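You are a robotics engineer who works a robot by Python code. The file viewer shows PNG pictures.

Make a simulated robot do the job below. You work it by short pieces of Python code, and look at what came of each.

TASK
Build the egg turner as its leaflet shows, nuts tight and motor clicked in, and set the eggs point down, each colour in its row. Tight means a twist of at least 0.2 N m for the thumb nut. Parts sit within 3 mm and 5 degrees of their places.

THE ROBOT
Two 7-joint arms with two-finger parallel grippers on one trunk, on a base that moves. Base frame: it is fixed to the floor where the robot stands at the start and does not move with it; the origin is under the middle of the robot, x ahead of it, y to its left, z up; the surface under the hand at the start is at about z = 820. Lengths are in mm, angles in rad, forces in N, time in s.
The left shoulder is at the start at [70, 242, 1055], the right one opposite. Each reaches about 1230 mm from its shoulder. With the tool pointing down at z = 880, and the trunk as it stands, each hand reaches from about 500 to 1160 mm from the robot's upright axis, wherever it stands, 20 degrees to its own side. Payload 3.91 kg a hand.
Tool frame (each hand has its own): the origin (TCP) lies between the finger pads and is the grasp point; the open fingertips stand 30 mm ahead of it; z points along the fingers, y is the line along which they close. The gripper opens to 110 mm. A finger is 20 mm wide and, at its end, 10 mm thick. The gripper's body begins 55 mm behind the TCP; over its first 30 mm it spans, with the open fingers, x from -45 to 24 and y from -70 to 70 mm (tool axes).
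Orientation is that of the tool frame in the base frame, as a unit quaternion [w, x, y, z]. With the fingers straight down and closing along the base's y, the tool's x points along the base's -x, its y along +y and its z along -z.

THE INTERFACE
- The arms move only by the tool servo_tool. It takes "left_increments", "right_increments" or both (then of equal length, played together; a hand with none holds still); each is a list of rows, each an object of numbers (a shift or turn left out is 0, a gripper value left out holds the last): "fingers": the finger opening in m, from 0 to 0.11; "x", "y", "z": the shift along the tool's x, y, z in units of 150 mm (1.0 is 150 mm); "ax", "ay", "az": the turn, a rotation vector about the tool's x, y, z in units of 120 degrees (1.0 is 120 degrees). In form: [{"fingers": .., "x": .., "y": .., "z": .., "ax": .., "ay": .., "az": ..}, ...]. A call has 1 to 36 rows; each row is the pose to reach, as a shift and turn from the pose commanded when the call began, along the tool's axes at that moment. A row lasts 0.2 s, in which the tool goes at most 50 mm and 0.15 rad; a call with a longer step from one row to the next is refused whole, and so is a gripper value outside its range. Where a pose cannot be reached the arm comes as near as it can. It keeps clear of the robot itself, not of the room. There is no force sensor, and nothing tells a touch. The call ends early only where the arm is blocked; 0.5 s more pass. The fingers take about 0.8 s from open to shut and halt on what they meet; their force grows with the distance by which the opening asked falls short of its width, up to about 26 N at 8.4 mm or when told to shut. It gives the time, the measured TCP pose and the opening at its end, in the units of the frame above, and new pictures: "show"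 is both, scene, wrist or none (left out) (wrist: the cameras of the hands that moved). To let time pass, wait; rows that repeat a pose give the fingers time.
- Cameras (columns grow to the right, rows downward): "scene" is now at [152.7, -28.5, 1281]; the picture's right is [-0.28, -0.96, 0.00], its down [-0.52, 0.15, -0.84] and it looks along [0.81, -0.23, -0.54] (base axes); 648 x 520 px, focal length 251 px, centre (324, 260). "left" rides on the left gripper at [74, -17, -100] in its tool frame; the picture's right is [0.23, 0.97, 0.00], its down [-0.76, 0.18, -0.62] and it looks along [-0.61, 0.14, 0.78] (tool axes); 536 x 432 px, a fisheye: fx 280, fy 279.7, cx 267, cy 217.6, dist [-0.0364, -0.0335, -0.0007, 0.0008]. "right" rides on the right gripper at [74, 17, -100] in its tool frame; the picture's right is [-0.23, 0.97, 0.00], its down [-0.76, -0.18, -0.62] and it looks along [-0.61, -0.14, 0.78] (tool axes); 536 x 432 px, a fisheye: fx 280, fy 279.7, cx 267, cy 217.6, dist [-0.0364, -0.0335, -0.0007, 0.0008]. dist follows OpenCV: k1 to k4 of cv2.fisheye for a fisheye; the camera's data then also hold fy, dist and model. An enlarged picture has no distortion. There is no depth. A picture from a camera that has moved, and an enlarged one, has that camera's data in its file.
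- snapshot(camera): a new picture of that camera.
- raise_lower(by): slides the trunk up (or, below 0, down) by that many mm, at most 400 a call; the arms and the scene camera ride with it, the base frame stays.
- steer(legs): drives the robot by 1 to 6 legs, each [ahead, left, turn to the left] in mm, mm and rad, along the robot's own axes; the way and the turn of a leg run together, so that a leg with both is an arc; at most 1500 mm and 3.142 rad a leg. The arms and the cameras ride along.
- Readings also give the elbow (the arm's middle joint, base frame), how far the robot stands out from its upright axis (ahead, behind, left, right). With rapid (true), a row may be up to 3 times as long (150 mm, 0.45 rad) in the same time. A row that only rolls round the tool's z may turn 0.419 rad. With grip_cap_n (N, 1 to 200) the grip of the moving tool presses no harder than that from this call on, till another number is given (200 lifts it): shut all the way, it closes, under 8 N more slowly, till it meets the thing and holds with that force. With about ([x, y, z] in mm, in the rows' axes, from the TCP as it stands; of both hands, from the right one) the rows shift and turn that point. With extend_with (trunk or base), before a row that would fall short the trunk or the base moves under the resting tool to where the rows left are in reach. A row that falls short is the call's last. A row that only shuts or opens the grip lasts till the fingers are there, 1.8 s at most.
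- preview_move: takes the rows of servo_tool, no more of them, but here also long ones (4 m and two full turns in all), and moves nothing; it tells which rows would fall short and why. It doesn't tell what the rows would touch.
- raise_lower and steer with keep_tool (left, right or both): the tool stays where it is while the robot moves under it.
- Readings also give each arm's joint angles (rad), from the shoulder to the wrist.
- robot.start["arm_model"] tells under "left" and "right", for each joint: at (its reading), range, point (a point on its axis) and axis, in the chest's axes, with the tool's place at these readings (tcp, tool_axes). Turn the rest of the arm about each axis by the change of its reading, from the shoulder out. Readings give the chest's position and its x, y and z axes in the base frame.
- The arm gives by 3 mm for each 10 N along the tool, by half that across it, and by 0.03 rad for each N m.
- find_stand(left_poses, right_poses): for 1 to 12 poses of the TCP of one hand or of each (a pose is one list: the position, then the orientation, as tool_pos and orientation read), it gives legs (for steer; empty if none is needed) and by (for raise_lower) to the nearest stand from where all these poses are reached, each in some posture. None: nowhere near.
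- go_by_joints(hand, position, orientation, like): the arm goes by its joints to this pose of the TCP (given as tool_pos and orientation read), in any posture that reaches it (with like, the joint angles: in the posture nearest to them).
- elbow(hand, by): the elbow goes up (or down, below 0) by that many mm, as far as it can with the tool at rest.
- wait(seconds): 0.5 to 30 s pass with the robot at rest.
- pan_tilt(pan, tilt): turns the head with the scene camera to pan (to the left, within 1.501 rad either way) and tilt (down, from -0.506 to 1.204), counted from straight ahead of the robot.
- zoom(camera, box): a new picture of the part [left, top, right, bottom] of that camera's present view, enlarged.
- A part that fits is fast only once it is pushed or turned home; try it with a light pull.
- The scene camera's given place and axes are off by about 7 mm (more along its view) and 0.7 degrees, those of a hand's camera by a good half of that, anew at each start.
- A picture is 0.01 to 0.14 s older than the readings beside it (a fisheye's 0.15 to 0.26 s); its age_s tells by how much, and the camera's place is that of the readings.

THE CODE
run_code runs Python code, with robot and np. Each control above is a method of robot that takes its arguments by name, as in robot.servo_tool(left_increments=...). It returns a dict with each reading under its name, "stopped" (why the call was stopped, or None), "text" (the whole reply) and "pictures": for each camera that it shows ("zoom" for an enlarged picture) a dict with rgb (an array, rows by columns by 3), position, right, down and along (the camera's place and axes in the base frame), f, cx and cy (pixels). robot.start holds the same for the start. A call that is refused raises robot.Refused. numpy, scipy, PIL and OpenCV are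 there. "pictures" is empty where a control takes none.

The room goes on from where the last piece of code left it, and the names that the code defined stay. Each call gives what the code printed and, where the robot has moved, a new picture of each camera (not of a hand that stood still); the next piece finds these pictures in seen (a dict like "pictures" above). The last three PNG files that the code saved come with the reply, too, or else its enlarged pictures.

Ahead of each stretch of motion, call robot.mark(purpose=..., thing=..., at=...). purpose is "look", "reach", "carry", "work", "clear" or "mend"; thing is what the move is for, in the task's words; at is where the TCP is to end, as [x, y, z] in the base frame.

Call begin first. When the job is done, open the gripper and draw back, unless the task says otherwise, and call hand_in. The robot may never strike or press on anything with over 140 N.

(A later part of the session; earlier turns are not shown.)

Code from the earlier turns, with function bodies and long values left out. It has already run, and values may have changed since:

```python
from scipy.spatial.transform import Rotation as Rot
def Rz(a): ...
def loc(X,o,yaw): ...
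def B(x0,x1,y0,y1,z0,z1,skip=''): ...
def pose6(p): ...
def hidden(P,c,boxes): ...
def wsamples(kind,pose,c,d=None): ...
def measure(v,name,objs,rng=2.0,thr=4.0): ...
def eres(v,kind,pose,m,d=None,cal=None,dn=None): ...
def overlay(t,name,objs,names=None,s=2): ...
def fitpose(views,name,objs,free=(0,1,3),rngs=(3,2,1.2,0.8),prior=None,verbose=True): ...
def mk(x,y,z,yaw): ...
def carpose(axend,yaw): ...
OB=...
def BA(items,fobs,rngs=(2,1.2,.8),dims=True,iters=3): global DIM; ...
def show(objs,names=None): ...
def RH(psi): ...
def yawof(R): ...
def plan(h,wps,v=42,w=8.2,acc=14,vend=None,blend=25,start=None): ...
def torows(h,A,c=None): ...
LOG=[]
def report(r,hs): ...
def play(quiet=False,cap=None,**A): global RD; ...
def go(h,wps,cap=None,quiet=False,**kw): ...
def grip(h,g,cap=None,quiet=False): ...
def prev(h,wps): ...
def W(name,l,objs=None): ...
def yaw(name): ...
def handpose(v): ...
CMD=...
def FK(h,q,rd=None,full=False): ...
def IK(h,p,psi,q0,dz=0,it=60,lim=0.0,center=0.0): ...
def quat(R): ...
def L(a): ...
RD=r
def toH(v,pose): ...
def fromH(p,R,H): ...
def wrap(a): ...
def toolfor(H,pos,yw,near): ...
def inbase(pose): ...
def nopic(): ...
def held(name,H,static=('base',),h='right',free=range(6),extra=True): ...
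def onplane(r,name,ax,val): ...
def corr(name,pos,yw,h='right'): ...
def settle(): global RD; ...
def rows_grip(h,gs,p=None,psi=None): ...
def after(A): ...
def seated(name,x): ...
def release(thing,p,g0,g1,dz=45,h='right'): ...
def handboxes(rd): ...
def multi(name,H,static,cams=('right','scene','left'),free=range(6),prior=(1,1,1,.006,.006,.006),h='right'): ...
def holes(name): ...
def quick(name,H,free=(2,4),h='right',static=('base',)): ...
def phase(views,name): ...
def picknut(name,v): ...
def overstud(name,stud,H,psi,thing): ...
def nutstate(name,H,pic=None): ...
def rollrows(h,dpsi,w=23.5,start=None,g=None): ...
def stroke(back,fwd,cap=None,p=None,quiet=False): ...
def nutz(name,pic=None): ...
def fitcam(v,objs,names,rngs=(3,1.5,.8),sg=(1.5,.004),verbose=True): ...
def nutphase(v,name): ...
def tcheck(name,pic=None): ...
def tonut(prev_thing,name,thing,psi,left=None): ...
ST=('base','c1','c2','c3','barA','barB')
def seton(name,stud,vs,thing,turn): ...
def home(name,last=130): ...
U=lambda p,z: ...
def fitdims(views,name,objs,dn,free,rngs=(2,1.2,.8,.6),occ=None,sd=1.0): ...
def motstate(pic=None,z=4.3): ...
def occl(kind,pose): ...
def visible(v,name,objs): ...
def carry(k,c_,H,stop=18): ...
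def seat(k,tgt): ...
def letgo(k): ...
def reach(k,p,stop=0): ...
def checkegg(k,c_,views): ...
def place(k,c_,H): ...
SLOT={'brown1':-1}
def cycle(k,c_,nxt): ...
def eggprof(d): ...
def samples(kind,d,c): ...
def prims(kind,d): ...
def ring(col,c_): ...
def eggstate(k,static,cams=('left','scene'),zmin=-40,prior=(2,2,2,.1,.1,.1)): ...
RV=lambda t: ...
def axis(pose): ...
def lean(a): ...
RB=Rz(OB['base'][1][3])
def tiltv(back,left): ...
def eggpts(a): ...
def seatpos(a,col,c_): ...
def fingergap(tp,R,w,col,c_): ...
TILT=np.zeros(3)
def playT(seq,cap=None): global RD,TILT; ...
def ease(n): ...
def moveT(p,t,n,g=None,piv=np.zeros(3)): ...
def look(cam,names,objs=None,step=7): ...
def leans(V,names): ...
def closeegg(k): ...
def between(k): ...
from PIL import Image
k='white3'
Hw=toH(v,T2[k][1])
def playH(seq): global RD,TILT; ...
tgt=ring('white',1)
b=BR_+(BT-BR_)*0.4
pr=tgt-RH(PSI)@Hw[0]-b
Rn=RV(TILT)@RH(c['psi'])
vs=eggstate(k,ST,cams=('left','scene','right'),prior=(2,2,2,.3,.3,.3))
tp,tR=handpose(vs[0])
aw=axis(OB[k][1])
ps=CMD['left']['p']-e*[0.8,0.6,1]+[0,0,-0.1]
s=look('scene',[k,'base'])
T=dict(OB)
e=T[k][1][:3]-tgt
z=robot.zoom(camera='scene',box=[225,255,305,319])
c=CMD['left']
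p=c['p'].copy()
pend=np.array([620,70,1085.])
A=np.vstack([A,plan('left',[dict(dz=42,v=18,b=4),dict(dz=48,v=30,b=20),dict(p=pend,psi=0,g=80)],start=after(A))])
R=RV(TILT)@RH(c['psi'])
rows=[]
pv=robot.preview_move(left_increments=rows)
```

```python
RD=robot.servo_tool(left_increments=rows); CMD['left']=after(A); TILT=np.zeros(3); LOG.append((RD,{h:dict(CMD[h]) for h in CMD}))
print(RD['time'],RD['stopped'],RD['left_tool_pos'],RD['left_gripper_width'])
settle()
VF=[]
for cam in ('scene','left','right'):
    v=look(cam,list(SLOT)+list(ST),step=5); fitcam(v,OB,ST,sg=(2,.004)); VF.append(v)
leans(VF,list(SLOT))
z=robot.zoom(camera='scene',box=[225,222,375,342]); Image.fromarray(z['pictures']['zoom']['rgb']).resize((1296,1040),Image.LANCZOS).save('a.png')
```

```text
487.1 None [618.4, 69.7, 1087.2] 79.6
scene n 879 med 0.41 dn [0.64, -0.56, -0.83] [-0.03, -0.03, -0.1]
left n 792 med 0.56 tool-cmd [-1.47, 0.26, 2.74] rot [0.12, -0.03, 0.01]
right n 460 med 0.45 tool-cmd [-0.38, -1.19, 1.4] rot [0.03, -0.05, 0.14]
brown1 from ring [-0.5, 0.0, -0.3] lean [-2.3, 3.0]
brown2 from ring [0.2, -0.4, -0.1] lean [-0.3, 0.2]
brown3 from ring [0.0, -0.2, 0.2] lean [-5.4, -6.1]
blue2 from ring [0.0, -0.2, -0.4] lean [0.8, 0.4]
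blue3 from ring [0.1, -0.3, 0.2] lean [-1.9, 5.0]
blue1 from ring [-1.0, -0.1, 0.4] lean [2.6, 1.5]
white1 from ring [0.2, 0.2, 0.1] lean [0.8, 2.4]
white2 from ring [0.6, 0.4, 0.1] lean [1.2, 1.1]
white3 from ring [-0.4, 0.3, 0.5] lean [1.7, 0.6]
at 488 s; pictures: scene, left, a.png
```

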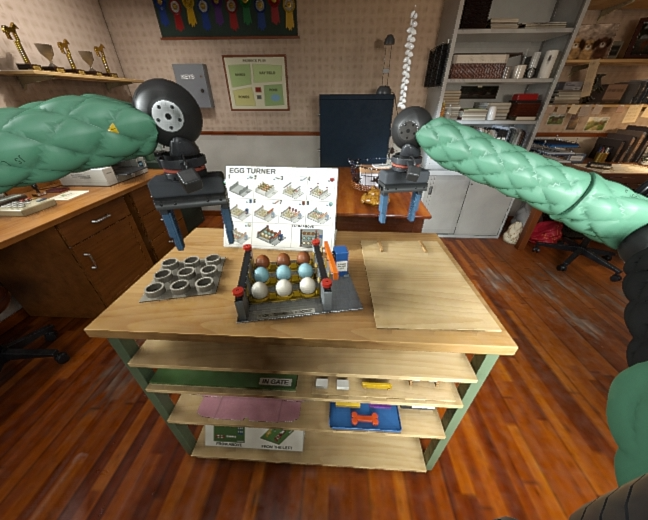

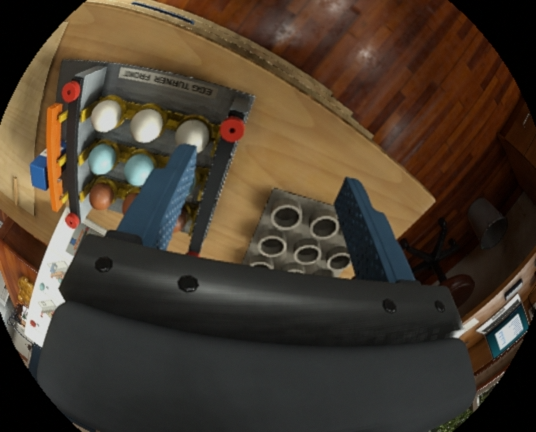

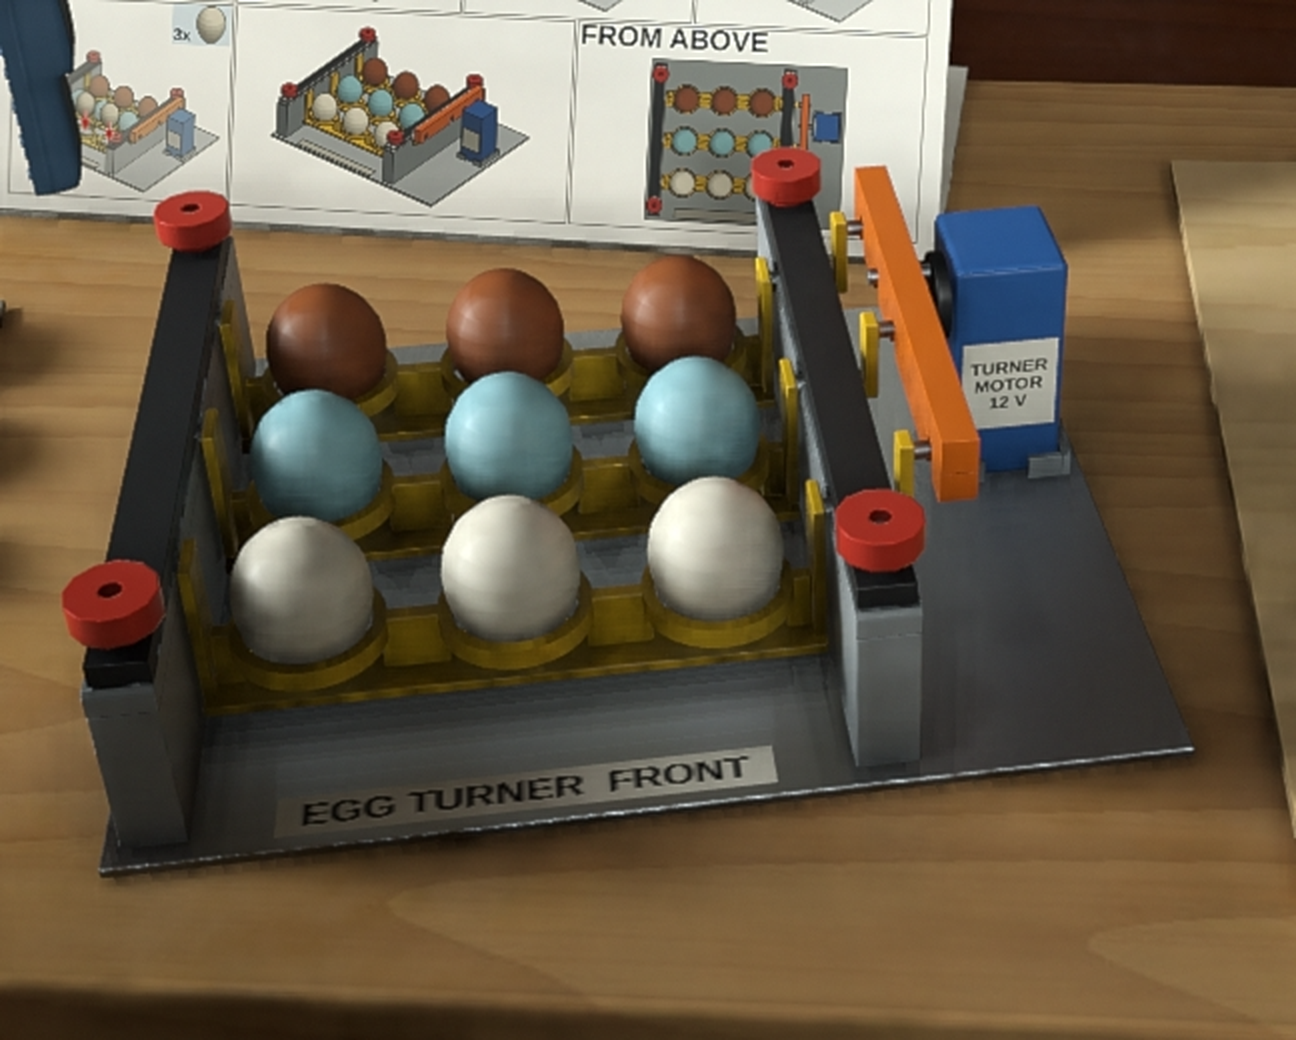

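```python
print('scene+right'); leans([VF[0],VF[2]],list(SLOT))
for rep in range(2):
    V2=[]
    for cam in ('scene','right'):
        v=look(cam,list(SLOT)+list(ST),step=4); fitcam(v,OB,ST,sg=(2,.004),verbose=False); V2.append(v)
    print('again'); leans(V2,['brown3','blue3','blue1','brown1','white3'])
for n in ['c1','c2','c3','barA','barB','motor','link','nut1','nut2','nut3','nut4']:
    T=dict(OB); old=OB[n][1].copy()
    V3=[]
    for cam in ('scene','right'):
        v=look(cam,[n,'base']); fitcam(v,OB,ST,sg=(2,.004),verbose=False); V3.append(v)
    fitpose(V3,n,T,free=(0,1,2) if n.startswith('nut') else (0,1,2,3,4,5),rngs=(2,1,.6),verbose=False)
    print(n,'moved',(T[n][1][:3]-old[:3]).round(1).tolist(),np.degrees(T[n][1][3:]-old[3:]).round(1).tolist(),'in base',(RB.T@(T[n][1][:3]-OB['base'][1][:3])).round(1).tolist(),np.degrees(T[n][1][3:]-[OB['base'][1][3],0,0]).round(1).tolist())
z=robot.zoom(camera='scene',box=[246,246,300,289]); Image.fromarray(z['pictures']['zoom']['rgb']).resize((1296,1040),Image.LANCZOS).save('a.png')
z=robot.snapshot(camera='right'); Image.fromarray(z['pictures']['right']['rgb']).resize((1072,864),Image.LANCZOS).save('b.png')
```

```text
scene+right
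brown1 from ring [-0.5, 0.1, -0.2] lean [-0.5, 0.3]
brown2 from ring [0.2, -0.4, -0.1] lean [-0.3, 0.2]
brown3 from ring [0.1, -0.1, -0.1] lean [-0.1, 2.7]
blue2 from ring [0.0, -0.3, -0.2] lean [2.7, -0.2]
blue3 from ring [0.2, -0.3, 0.2] lean [-0.4, 1.7]
blue1 from ring [-1.0, -0.1, 0.4] lean [2.5, 1.8]
white1 from ring [0.1, 0.1, 0.3] lean [6.1, 0.5]
white2 from ring [0.7, 0.3, 0.3] lean [3.5, 0.2]
white3 from ring [-0.2, 0.3, 0.4] lean [2.1, 0.4]
again
brown3 from ring [0.1, -0.1, -0.1] lean [0.6, 3.1]
blue3 from ring [0.2, -0.3, 0.2] lean [0.0, 1.6]
blue1 from ring [-1.0, -0.1, 0.4] lean [2.7, 1.9]
brown1 from ring [-0.5, 0.1, -0.2] lean [-2.6, 0.3]
white3 from ring [-0.2, 0.3, 0.4] lean [2.1, 0.0]
again
brown3 from ring [0.1, -0.1, -0.1] lean [1.2, 3.4]
blue3 from ring [0.2, -0.3, 0.2] lean [-0.1, 1.7]
blue1 from ring [-1.0, -0.2, 0.4] lean [2.3, 2.6]
brown1 from ring [-0.5, 0.1, -0.1] lean [0.9, -0.7]
white3 from ring [-0.2, 0.3, 0.4] lean [2.3, 0.6]
c1 moved [-0.0, 0.1, 0.1] [-0.2, -0.0, -0.1] in base [-70.1, 0.4, 11.9] [-90.0, -0.1, 0.1]
c2 moved [0.5, 0.1, -0.2] [0.4, 0.1, 0.6] in base [0.5, 0.0, 11.8] [-89.9, -0.1, 0.6]
c3 moved [0.7, -0.1, -0.2] [0.0, -0.1, 0.6] in base [70.1, 0.3, 11.8] [-90.0, -0.1, 0.7]
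barA moved [-1.1, -0.5, 0.2] [0.1, 0.0, 0.0] in base [-1.0, 109.2, 64.4] [180.1, 0.0, 0.0]
barB moved [-0.2, 0.3, 0.0] [-0.2, -0.1, -3.9] in base [-0.3, -109.5, 64.2] [179.8, -0.1, -3.9]
motor moved [0.0, -0.2, -0.1] [0.6, -0.0, 0.4] in base [34.9, -176.2, 4.1] [90.6, 0.0, -0.0]
link moved [0.4, 0.1, -0.0] [-0.0, 0.1, 0.5] in base [-0.3, -137.5, 71.3] [-0.1, -0.0, 1.6]
nut1 moved [-0.2, -0.2, 0.3] [0.0, 0.0, 0.0] in base [-110.3, -109.8, 73.2] [-84.3, -0.2, 0.1]
nut2 moved [0.1, -0.5, -0.5] [0.0, 0.0, 0.0] in base [109.9, -109.9, 72.9] [-140.6, -0.1, 0.2]
nut3 moved [0.2, -0.0, 0.1] [0.0, 0.0, 0.0] in base [110.1, 109.8, 72.6] [-131.4, -0.4, -0.1]
nut4 moved [-2.9, -0.5, 1.6] [0.0, 0.0, 0.0] in base [-112.5, 109.1, 74.5] [-107.4, -0.3, 0.0]
at 488 s; pictures: a.png, b.png
```

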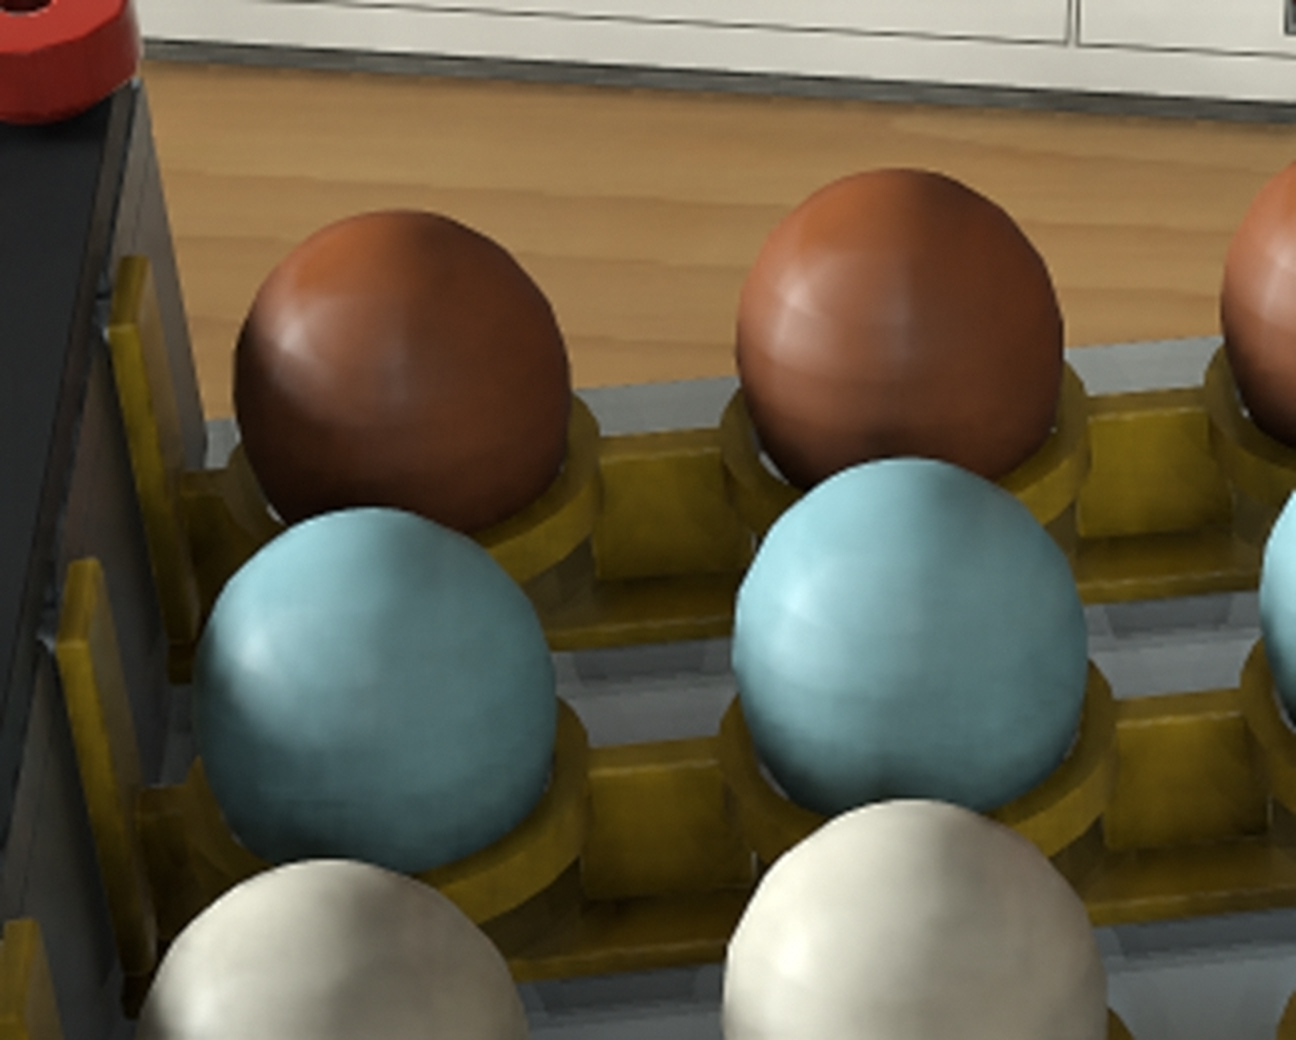

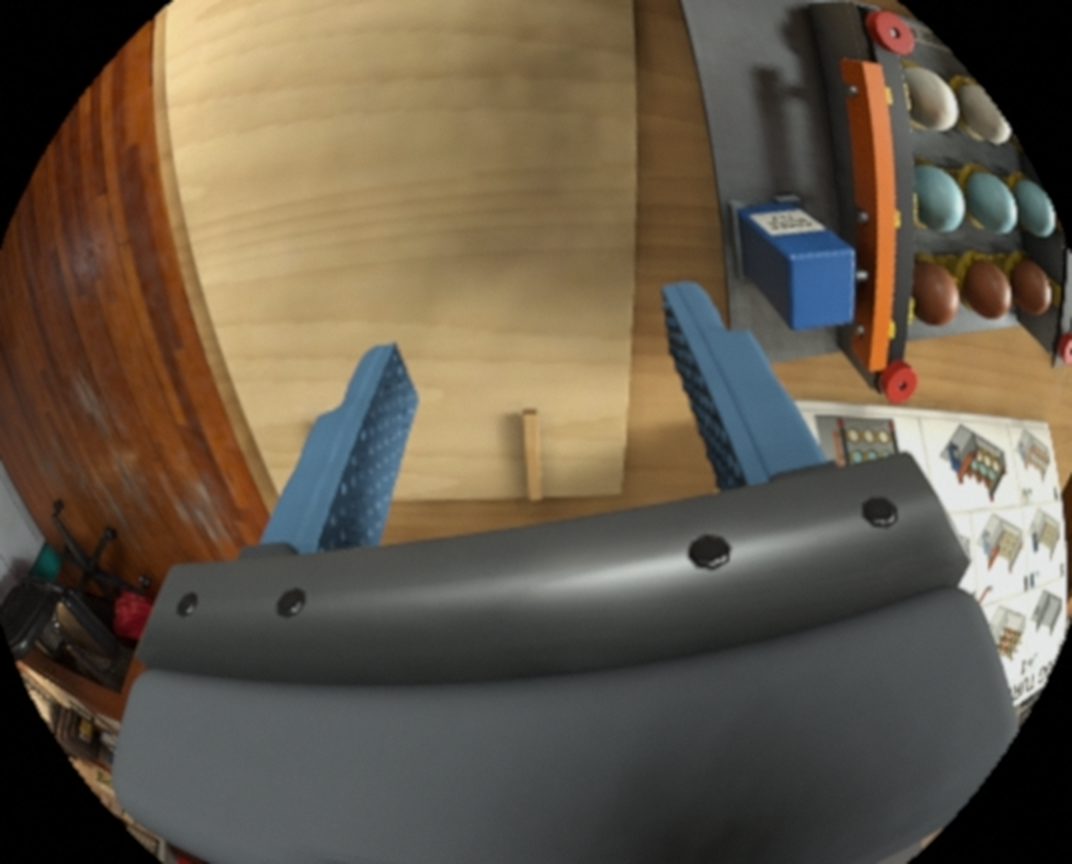

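```python
for n in ['nut4','barB','barA']:
    T=dict(OB); V3=[]
    for cam in ('scene','left','right'):
        v=look(cam,[n,'base']); fitcam(v,OB,ST,sg=(2,.004),verbose=False); V3.append(v)
    fitpose(V3,n,T,free=(0,1,2) if n.startswith('nut') else (0,1,2,3,4,5),rngs=(2,1,.6),verbose=False)
    print(n,'in base',(RB.T@(T[n][1][:3]-OB['base'][1][:3])).round(1).tolist(),np.degrees(T[n][1][3:]-[OB['base'][1][3],0,0]).round(1).tolist())
V2=[]
for cam in ('scene','left'):
    v=look(cam,list(SLOT)+list(ST),step=4); fitcam(v,OB,ST,sg=(2,.004),verbose=False); V2.append(v)
leans(V2,['white1','white2','white3','blue2'])
z=robot.zoom(camera='scene',box=[230,268,340,330]); Image.fromarray(z['pictures']['zoom']['rgb']).resize((1296,int(1296*z['pictures']['zoom']['rgb'].shape[0]/z['pictures']['zoom']['rgb'].shape[1])),Image.LANCZOS).save('a.png')
z=robot.zoom(camera='left',box=[20,50,270,260]); Image.fromarray(z['pictures']['zoom']['rgb']).resize((1072,int(1072*z['pictures']['zoom']['rgb'].shape[0]/z['pictures']['zoom']['rgb'].shape[1])),Image.LANCZOS).save('b.png')
```

```text
nut4 in base [-110.2, 109.8, 72.7] [-107.4, -0.3, 0.0]
barB in base [-0.3, -109.7, 64.5] [179.7, -0.0, -2.3]
barA in base [-0.6, 109.2, 64.4] [180.0, 0.1, -0.2]
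white1 from ring [-0.1, 0.4, 0.4] lean [-0.5, 2.1]
white2 from ring [0.3, 0.5, 0.5] lean [-0.3, 1.1]
white3 from ring [-0.6, 0.3, 0.8] lean [0.4, 0.1]
blue2 from ring [-0.4, 0.0, 0.2] lean [-2.1, 2.4]
at 488 s; pictures: a.png, b.png
```

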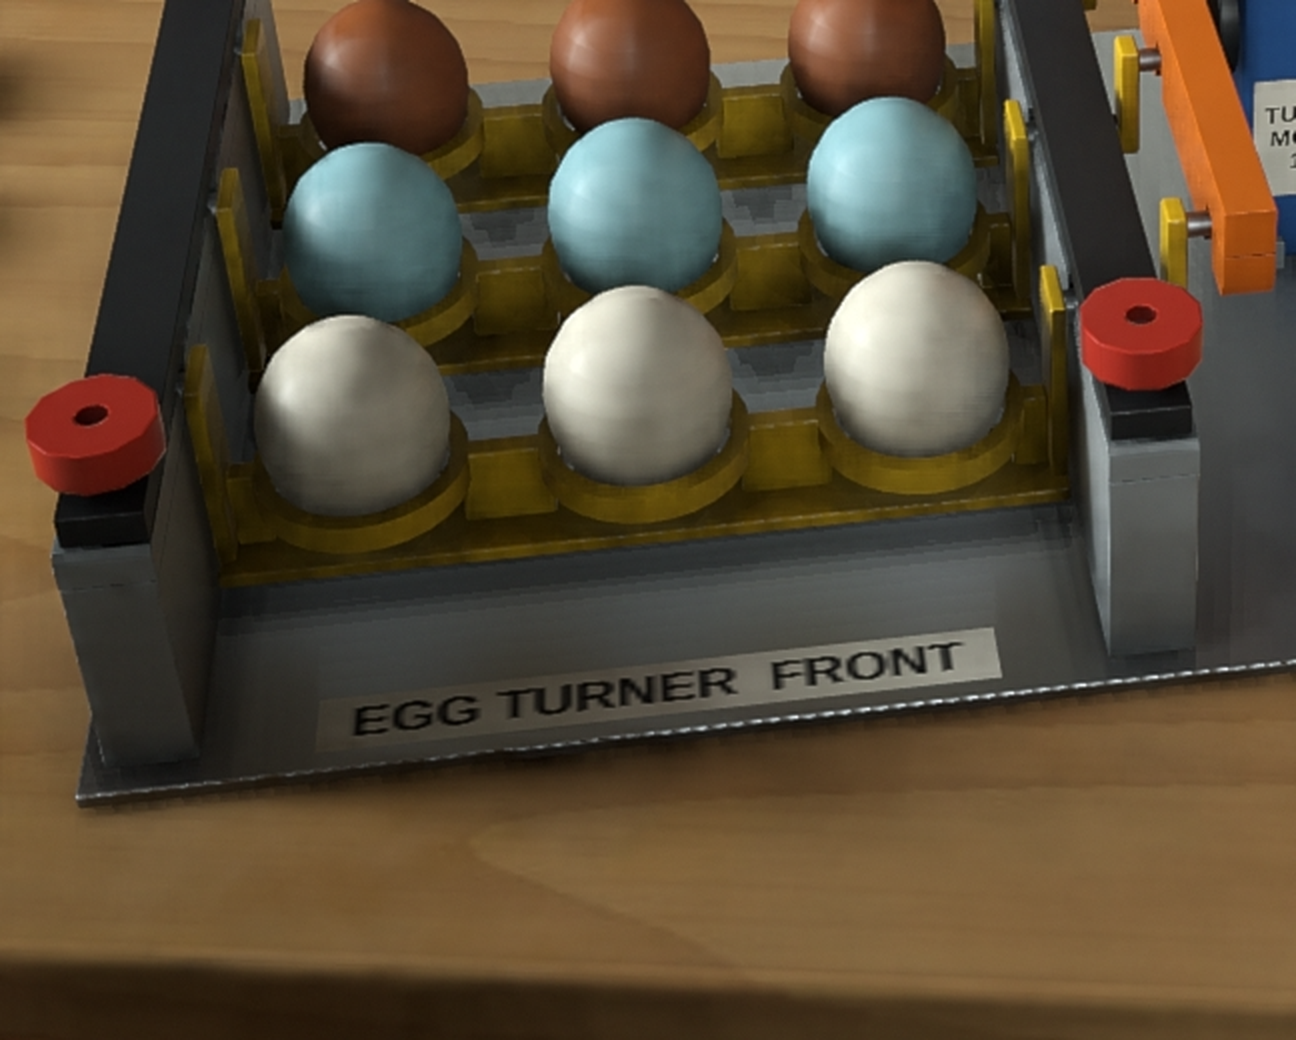

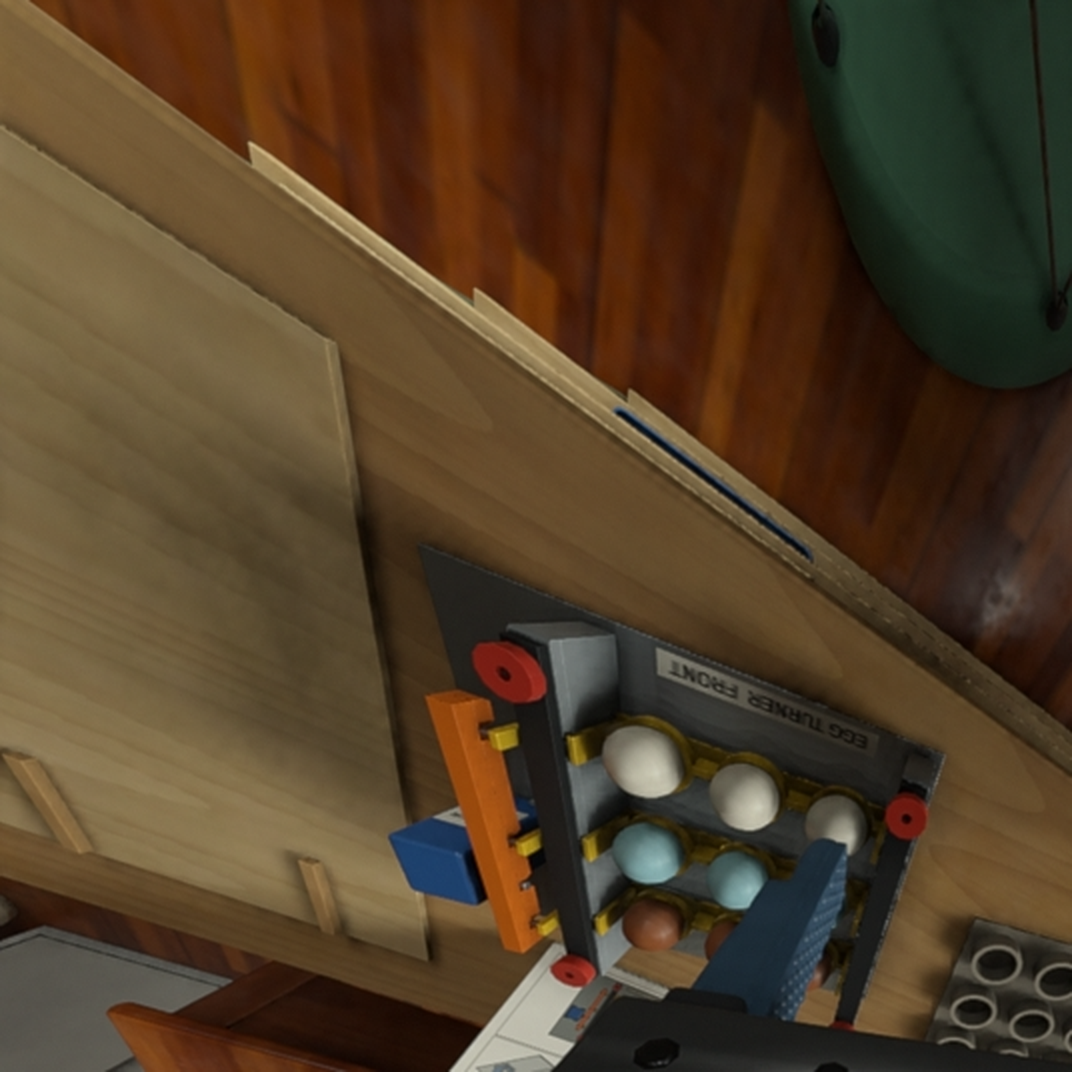

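Request:
hand_in()

```text
Handed in.
```

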